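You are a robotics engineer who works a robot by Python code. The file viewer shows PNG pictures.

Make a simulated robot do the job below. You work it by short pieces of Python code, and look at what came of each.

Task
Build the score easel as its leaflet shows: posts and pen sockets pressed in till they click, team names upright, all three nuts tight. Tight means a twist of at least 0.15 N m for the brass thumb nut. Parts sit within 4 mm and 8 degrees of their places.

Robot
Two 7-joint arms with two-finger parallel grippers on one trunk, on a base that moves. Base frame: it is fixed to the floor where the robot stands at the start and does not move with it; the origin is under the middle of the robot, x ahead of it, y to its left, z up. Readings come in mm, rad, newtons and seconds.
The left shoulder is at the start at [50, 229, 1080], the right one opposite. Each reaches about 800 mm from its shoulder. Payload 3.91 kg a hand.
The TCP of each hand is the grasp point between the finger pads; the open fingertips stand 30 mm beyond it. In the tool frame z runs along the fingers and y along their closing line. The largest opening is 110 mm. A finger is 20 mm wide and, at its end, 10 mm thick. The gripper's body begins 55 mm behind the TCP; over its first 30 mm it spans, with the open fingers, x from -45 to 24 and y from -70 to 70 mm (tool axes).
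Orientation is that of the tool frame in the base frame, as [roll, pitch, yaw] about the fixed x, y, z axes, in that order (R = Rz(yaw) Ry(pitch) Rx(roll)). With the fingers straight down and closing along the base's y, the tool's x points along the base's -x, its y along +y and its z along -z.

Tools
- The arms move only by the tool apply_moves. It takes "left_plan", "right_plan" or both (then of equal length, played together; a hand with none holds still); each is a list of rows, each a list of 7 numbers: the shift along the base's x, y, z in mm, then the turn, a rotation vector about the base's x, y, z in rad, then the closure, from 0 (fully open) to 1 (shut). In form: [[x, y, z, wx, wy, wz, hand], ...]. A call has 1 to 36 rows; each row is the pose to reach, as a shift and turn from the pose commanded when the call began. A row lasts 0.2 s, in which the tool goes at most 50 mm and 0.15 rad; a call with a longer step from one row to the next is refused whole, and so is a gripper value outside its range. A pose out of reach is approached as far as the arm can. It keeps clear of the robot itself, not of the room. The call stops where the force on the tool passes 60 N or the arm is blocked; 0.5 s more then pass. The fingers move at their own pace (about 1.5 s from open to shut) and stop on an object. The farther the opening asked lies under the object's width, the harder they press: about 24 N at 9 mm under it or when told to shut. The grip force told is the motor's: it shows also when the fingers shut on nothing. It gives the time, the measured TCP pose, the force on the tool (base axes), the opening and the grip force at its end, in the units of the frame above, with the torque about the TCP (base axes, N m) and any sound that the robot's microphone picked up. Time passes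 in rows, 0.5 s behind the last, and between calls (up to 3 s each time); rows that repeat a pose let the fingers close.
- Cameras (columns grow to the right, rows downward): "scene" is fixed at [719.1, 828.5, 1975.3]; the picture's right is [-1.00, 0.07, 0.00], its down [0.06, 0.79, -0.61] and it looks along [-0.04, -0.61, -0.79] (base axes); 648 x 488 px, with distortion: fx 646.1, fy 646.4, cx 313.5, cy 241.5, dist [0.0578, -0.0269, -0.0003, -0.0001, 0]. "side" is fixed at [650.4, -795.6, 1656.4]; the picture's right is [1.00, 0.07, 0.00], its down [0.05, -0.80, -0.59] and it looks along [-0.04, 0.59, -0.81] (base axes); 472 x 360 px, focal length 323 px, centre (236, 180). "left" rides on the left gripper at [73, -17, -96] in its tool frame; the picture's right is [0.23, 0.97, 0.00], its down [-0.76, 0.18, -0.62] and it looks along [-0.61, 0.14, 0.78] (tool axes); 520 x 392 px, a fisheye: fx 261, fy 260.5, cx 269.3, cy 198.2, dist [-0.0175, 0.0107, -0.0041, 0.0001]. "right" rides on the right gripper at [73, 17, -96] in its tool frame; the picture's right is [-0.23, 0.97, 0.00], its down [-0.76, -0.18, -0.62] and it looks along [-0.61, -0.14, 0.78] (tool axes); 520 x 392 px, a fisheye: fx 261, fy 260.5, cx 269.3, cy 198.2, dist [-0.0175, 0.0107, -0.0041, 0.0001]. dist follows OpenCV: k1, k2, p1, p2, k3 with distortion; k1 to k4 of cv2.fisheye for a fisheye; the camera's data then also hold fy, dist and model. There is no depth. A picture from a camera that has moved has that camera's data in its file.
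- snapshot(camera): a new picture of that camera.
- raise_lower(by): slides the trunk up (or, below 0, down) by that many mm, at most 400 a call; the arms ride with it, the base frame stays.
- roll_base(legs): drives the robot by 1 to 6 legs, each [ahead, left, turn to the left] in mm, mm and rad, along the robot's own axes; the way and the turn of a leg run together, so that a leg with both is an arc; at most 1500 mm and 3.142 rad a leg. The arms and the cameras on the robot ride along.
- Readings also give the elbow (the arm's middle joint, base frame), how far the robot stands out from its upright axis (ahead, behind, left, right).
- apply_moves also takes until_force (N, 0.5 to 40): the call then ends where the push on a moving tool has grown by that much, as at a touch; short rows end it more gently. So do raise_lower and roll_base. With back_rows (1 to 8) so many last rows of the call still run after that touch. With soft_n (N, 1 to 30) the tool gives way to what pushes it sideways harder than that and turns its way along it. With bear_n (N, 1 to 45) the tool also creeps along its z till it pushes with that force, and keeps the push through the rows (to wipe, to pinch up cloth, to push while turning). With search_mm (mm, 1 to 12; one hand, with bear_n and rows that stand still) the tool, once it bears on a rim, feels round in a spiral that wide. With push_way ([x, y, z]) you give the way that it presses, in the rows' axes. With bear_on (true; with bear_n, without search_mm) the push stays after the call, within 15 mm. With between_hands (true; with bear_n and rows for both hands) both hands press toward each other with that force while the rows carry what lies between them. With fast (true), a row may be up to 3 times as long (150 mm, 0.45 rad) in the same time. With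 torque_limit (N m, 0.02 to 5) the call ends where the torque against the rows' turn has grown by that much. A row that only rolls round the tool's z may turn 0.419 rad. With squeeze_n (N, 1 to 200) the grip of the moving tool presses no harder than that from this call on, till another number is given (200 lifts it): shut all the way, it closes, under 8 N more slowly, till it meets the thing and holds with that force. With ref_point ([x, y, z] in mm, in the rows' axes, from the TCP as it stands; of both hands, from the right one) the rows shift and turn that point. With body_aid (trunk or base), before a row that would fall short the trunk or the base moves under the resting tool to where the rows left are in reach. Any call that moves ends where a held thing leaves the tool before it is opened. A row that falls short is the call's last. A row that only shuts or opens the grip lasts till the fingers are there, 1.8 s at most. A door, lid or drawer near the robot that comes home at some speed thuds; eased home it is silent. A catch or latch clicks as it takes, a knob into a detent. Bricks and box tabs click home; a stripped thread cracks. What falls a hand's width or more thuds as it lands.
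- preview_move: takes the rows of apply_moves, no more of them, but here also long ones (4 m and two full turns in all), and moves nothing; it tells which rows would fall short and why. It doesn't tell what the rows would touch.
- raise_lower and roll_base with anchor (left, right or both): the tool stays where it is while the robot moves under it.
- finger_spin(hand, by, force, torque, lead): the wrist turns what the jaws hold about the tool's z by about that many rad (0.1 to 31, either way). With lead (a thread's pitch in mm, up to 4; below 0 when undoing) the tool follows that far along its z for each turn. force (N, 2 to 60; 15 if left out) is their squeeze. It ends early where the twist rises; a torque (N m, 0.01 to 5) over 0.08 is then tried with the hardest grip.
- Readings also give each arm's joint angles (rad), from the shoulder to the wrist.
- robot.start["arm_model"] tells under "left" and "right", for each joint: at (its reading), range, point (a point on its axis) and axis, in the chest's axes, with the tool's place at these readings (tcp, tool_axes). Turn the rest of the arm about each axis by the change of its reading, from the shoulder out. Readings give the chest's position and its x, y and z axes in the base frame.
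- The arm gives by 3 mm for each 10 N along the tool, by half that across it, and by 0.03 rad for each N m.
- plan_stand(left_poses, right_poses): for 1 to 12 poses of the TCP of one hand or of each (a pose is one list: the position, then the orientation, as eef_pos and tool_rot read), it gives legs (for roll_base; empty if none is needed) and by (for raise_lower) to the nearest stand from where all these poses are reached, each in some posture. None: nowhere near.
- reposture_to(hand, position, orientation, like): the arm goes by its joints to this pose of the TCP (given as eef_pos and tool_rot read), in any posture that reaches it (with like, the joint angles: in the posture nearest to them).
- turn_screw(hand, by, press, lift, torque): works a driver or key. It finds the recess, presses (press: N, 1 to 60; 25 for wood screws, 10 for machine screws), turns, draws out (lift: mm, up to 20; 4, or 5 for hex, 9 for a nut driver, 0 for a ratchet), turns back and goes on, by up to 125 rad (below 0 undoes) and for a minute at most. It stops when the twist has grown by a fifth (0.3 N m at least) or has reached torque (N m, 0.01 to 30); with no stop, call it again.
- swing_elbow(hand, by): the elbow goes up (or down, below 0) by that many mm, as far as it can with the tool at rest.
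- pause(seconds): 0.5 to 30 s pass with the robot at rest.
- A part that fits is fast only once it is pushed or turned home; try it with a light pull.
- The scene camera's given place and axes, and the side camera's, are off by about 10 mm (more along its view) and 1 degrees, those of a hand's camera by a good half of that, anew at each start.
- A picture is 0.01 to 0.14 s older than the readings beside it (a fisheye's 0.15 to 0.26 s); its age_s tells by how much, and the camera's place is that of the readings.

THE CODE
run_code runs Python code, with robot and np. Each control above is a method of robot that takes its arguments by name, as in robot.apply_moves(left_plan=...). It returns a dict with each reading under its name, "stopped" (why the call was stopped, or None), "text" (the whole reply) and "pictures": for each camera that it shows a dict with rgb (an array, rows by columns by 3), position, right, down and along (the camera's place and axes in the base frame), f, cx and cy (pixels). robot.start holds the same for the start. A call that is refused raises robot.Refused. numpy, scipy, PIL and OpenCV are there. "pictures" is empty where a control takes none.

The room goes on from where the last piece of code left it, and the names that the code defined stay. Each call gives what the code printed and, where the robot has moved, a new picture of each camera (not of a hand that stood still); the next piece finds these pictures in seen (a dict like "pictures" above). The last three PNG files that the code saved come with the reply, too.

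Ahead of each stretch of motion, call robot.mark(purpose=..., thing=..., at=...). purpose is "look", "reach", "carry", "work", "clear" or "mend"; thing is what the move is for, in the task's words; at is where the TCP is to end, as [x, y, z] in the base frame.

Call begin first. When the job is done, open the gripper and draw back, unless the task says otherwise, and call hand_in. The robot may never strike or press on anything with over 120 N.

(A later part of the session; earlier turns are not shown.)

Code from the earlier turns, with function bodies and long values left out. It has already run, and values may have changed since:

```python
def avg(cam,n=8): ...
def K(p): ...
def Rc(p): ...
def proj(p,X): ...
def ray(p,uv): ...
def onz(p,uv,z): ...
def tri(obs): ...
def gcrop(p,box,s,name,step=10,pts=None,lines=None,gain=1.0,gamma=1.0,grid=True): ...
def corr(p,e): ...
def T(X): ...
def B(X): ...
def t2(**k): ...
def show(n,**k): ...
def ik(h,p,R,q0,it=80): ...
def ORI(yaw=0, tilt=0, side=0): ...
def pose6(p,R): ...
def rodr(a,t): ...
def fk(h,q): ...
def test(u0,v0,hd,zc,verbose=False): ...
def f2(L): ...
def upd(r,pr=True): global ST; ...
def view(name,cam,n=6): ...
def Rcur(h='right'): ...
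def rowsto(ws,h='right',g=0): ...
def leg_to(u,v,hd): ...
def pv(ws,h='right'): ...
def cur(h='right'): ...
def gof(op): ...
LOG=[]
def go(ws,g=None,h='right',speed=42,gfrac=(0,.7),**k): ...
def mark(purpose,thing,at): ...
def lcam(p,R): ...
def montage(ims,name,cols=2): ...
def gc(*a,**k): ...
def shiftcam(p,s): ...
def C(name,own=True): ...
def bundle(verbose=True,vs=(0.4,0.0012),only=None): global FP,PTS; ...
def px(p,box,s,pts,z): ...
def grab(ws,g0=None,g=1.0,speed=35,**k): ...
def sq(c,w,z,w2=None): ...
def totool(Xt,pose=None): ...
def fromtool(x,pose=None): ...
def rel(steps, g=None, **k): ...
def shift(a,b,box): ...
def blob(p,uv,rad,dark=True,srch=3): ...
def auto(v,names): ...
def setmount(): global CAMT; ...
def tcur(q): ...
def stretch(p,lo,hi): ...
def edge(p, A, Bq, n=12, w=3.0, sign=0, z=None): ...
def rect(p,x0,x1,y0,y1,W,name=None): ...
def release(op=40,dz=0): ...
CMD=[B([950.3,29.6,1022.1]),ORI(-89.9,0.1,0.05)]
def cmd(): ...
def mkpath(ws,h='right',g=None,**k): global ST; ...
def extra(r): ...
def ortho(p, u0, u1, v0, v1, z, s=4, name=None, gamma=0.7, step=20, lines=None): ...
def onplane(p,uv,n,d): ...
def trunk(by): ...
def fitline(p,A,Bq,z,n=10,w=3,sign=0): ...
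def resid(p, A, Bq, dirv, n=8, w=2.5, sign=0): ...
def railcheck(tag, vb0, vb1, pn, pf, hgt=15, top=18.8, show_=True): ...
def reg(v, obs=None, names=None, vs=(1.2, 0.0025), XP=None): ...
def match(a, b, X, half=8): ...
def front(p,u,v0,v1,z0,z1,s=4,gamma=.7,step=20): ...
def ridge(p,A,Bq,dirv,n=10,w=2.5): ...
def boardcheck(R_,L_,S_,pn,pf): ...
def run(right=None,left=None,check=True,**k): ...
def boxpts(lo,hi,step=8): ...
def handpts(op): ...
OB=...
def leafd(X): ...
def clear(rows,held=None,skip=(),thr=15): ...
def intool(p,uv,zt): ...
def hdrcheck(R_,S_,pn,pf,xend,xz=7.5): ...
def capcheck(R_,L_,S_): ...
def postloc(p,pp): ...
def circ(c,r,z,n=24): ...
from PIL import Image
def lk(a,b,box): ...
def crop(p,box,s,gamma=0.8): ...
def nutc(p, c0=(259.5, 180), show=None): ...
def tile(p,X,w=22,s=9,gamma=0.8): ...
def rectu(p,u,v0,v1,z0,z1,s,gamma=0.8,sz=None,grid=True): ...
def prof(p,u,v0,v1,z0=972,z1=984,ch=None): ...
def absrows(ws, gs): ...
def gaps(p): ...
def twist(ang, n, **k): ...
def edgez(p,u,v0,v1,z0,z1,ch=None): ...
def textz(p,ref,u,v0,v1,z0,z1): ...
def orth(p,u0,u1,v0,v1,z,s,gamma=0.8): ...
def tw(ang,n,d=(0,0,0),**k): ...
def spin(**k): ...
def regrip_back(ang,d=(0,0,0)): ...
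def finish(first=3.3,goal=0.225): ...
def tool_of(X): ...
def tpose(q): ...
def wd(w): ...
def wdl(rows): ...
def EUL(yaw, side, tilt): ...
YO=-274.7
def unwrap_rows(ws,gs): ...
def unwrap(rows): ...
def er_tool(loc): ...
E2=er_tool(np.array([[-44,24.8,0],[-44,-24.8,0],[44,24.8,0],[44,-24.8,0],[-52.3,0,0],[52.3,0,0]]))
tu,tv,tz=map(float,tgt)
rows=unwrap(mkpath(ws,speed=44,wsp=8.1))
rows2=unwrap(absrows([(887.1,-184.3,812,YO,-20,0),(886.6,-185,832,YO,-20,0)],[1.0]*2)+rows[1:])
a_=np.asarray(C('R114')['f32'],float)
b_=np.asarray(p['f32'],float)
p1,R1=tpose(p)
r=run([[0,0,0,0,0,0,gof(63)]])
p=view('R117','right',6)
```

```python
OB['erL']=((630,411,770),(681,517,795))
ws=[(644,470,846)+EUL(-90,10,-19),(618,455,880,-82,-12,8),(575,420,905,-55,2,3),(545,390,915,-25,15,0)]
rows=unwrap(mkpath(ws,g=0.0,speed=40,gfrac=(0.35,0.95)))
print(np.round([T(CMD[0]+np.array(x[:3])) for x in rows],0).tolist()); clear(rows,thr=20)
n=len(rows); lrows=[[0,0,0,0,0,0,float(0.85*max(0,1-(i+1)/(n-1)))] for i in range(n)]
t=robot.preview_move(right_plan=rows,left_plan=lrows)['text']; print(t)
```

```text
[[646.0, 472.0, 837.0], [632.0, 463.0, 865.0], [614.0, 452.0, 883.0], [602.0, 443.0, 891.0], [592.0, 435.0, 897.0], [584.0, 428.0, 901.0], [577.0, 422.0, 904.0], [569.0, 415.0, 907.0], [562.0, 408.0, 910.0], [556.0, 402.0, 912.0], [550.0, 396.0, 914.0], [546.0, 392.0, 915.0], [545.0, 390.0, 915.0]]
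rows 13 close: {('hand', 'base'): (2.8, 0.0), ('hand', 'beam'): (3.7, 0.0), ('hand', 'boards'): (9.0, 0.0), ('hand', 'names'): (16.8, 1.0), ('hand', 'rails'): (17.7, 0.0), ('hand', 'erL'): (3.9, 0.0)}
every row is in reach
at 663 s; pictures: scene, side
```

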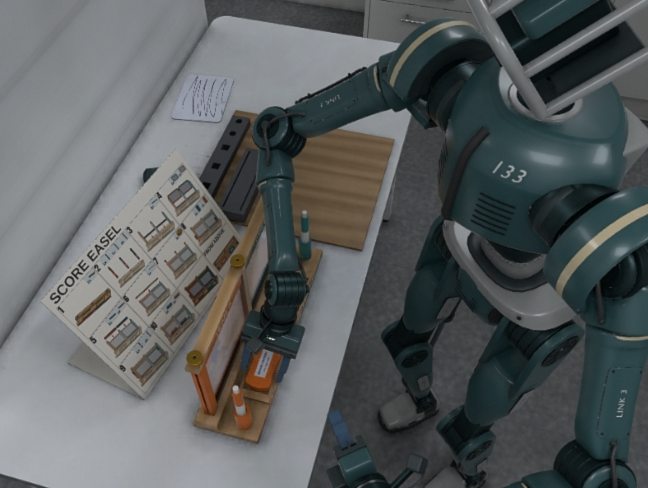

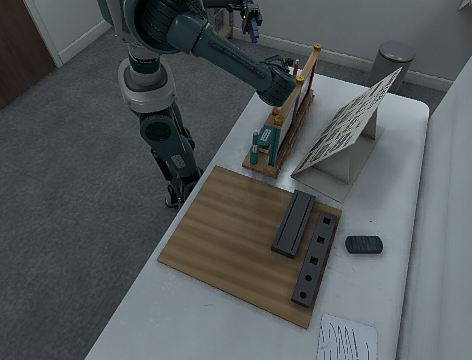

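```python
mark('clear','orange eraser and the finished easel',(545,390,915))
r=run(rows,lrows); print(r['right_joint angles'],r['left_opening'])
pr=view('R118','right',8); pl=view('L118','left',8); ps=view('S118','scene',8)
Image.fromarray(np.hstack([crop(pr,(0,0,520,392),1.5,0.75),crop(pl,(0,0,520,392),1.5,0.75)])).save('a.png')
Image.fromarray(crop(ps,(170,160,340,450),4,0.8)).save('b.png')
Image.fromarray(np.hstack([rectu(pl,657,545,620,765,935,5,0.75),rectu(pr,657,545,620,765,935,5,0.75),rectu(pr,655,130,205,765,935,5,0.75)])).save('c.png')
print([ (x['t'],x.get('heard')) for x in LOG if x.get('heard')])
```

```text
t 665.5 | R [545.33 388.24 917.   -24.83  15.36  -0.15] err [ 0.29 -1.55  1.76  0.15  0.31 -0.13] F [ 0.72 -0.8   0.3 ] M [-0.03  0.01  0.01] open 107.4 grip 0.0
[1.332, 0.319, -1.934, 1.962, -2.023, 1.531, -0.222] 109.9
[(25.1, 'snap'), (44.0, 'snap'), (59.0, 'snap'), (308.9, 'pop'), (312.7, 'snap'), (315.3, 'pop'), (322.6, 'snap'), (325.5, 'pop'), (338.1, 'snap'), (341.4, 'pop'), (342.3, 'snap'), (540.3, 'pop'), (546.8, 'snap'), (583.9, 'snap'), (598.5, 'snap')]
at 666 s; pictures: scene, right, left, side, a.png, b.png, c.png
```

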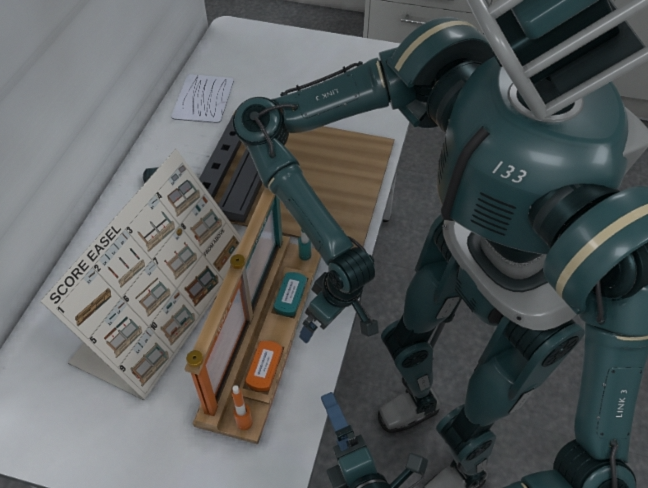

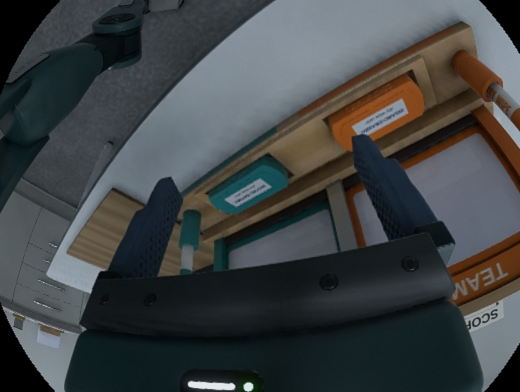

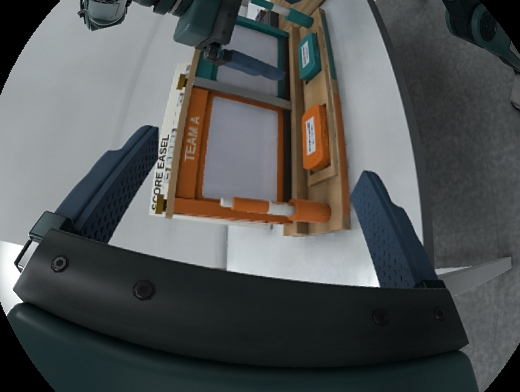

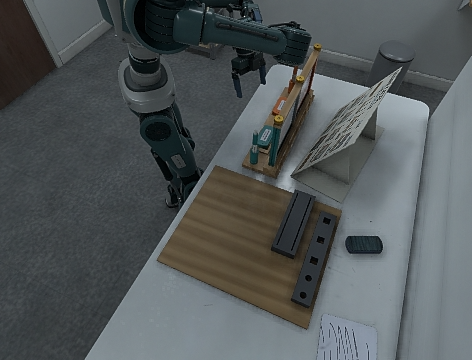

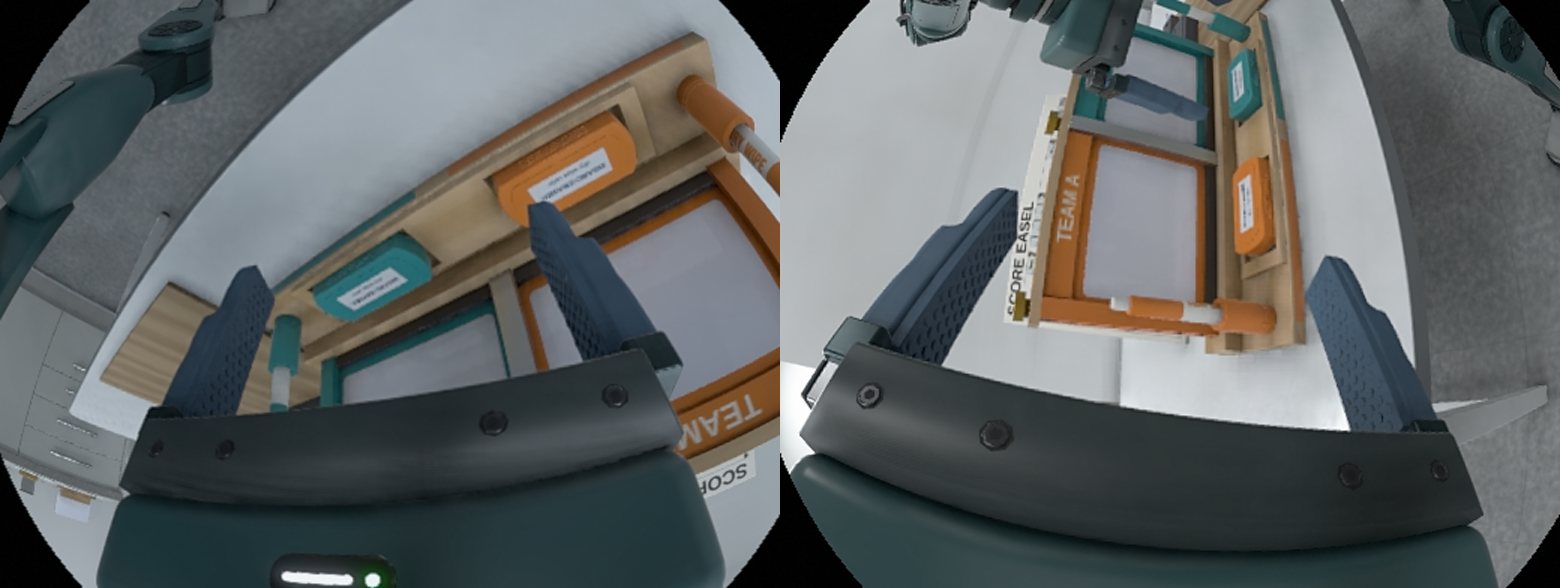

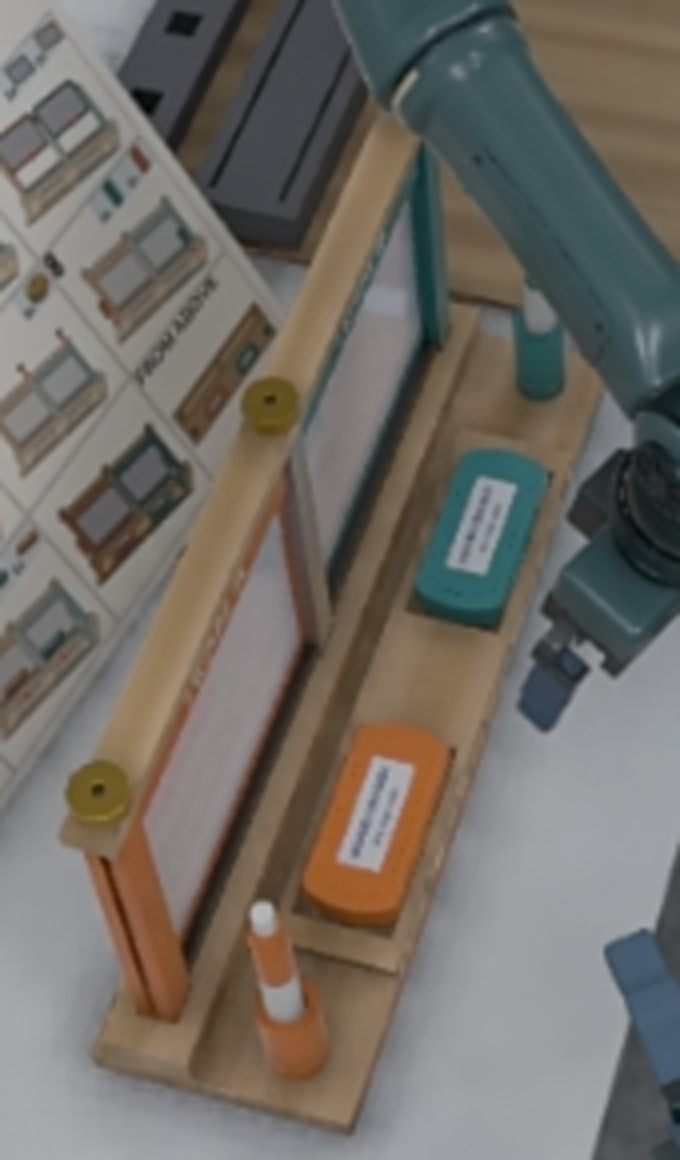

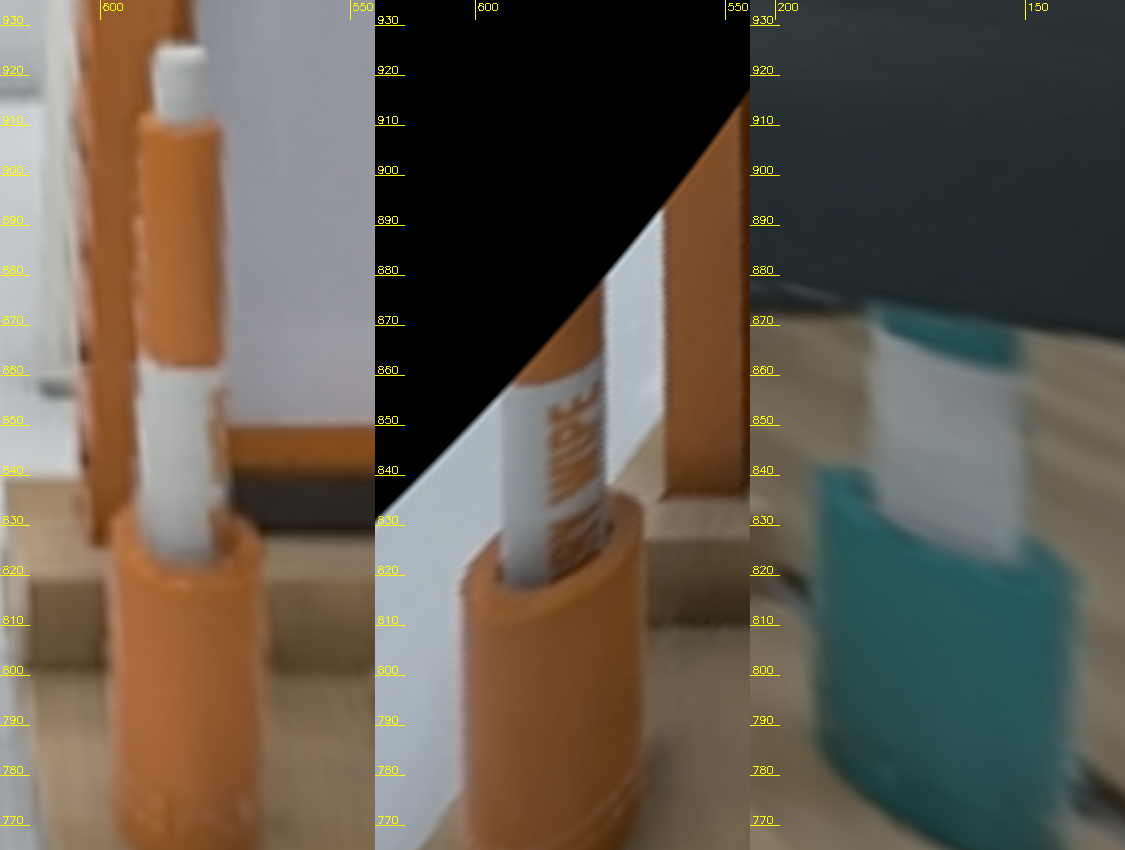

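```python
from PIL import Image
for cam in ["scene","right","left"]:
    r = robot.snapshot(camera=cam)
    p = r["pictures"][cam]
    im = Image.fromarray(np.asarray(p["rgb"]).astype("uint8"))
    im = im.resize((im.width*2, im.height*2), Image.LANCZOS)
    im.save(f"final_{cam}.png")
print(r["text"][:1500])
```

```text
taken
at 666 s; pictures: final_scene.png, final_right.png, final_left.png
```

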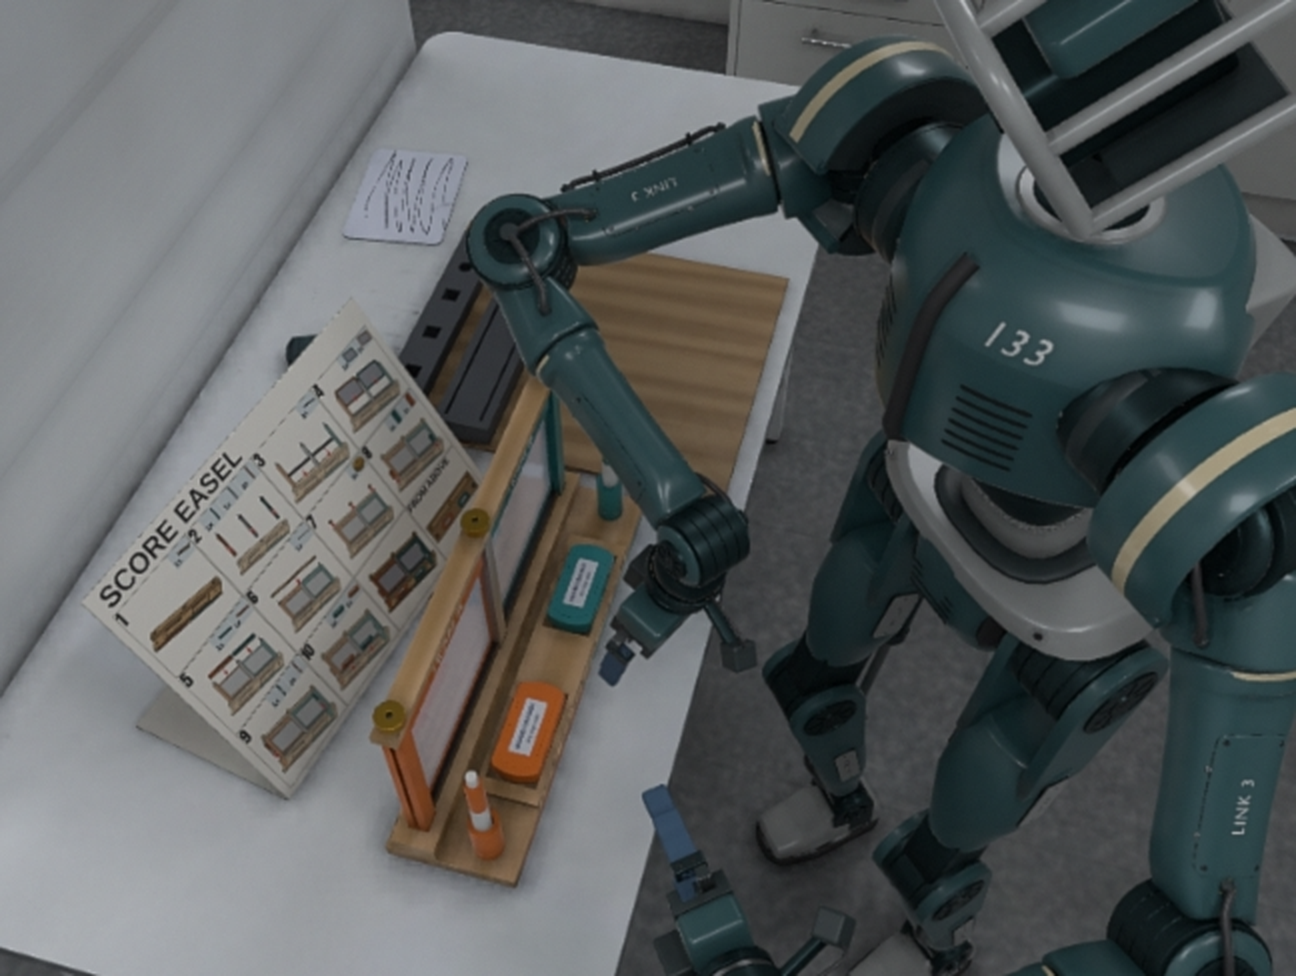

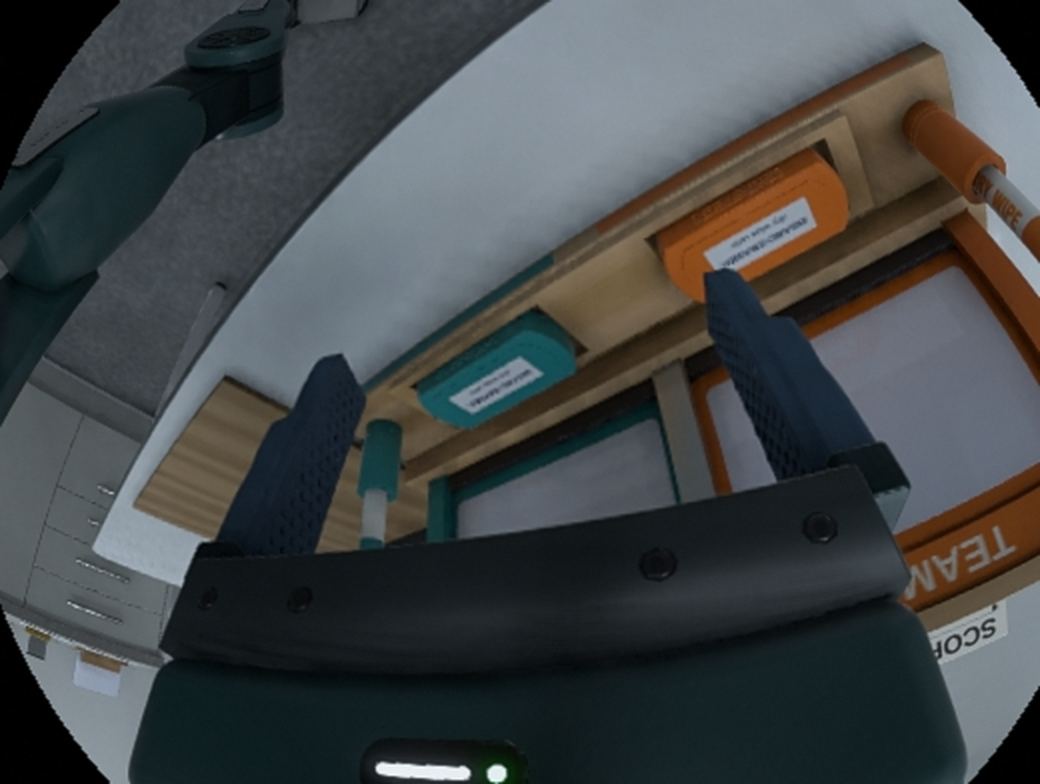

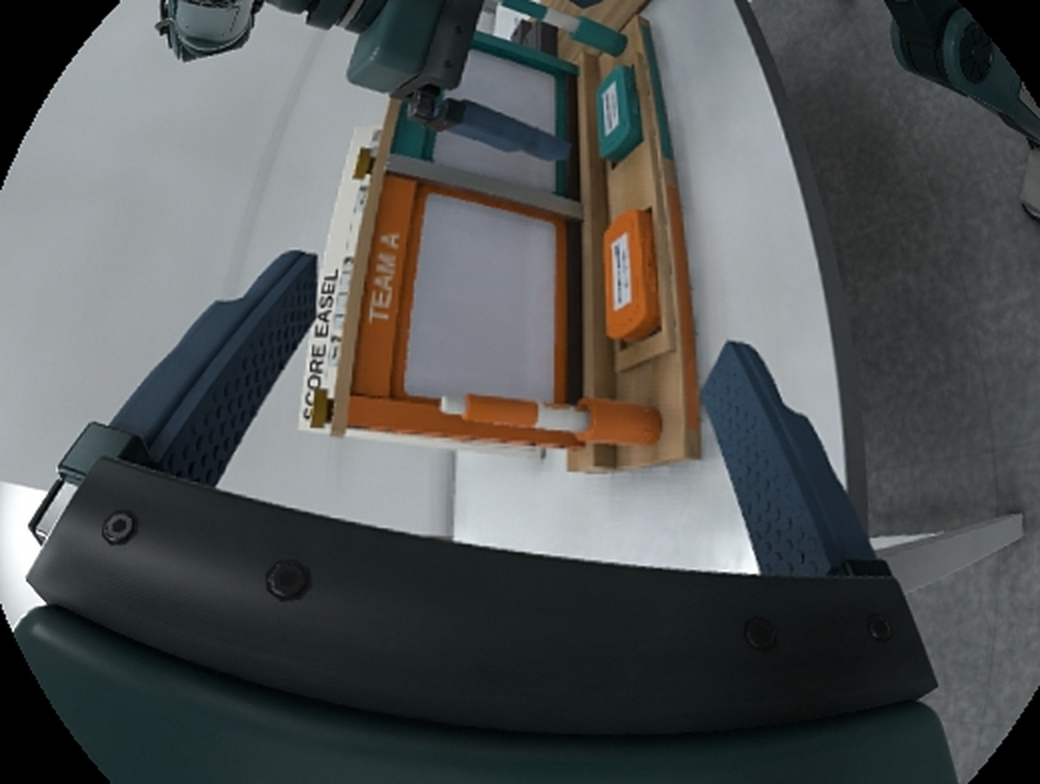

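Request:
hand_in()

```text
Handed in.
```

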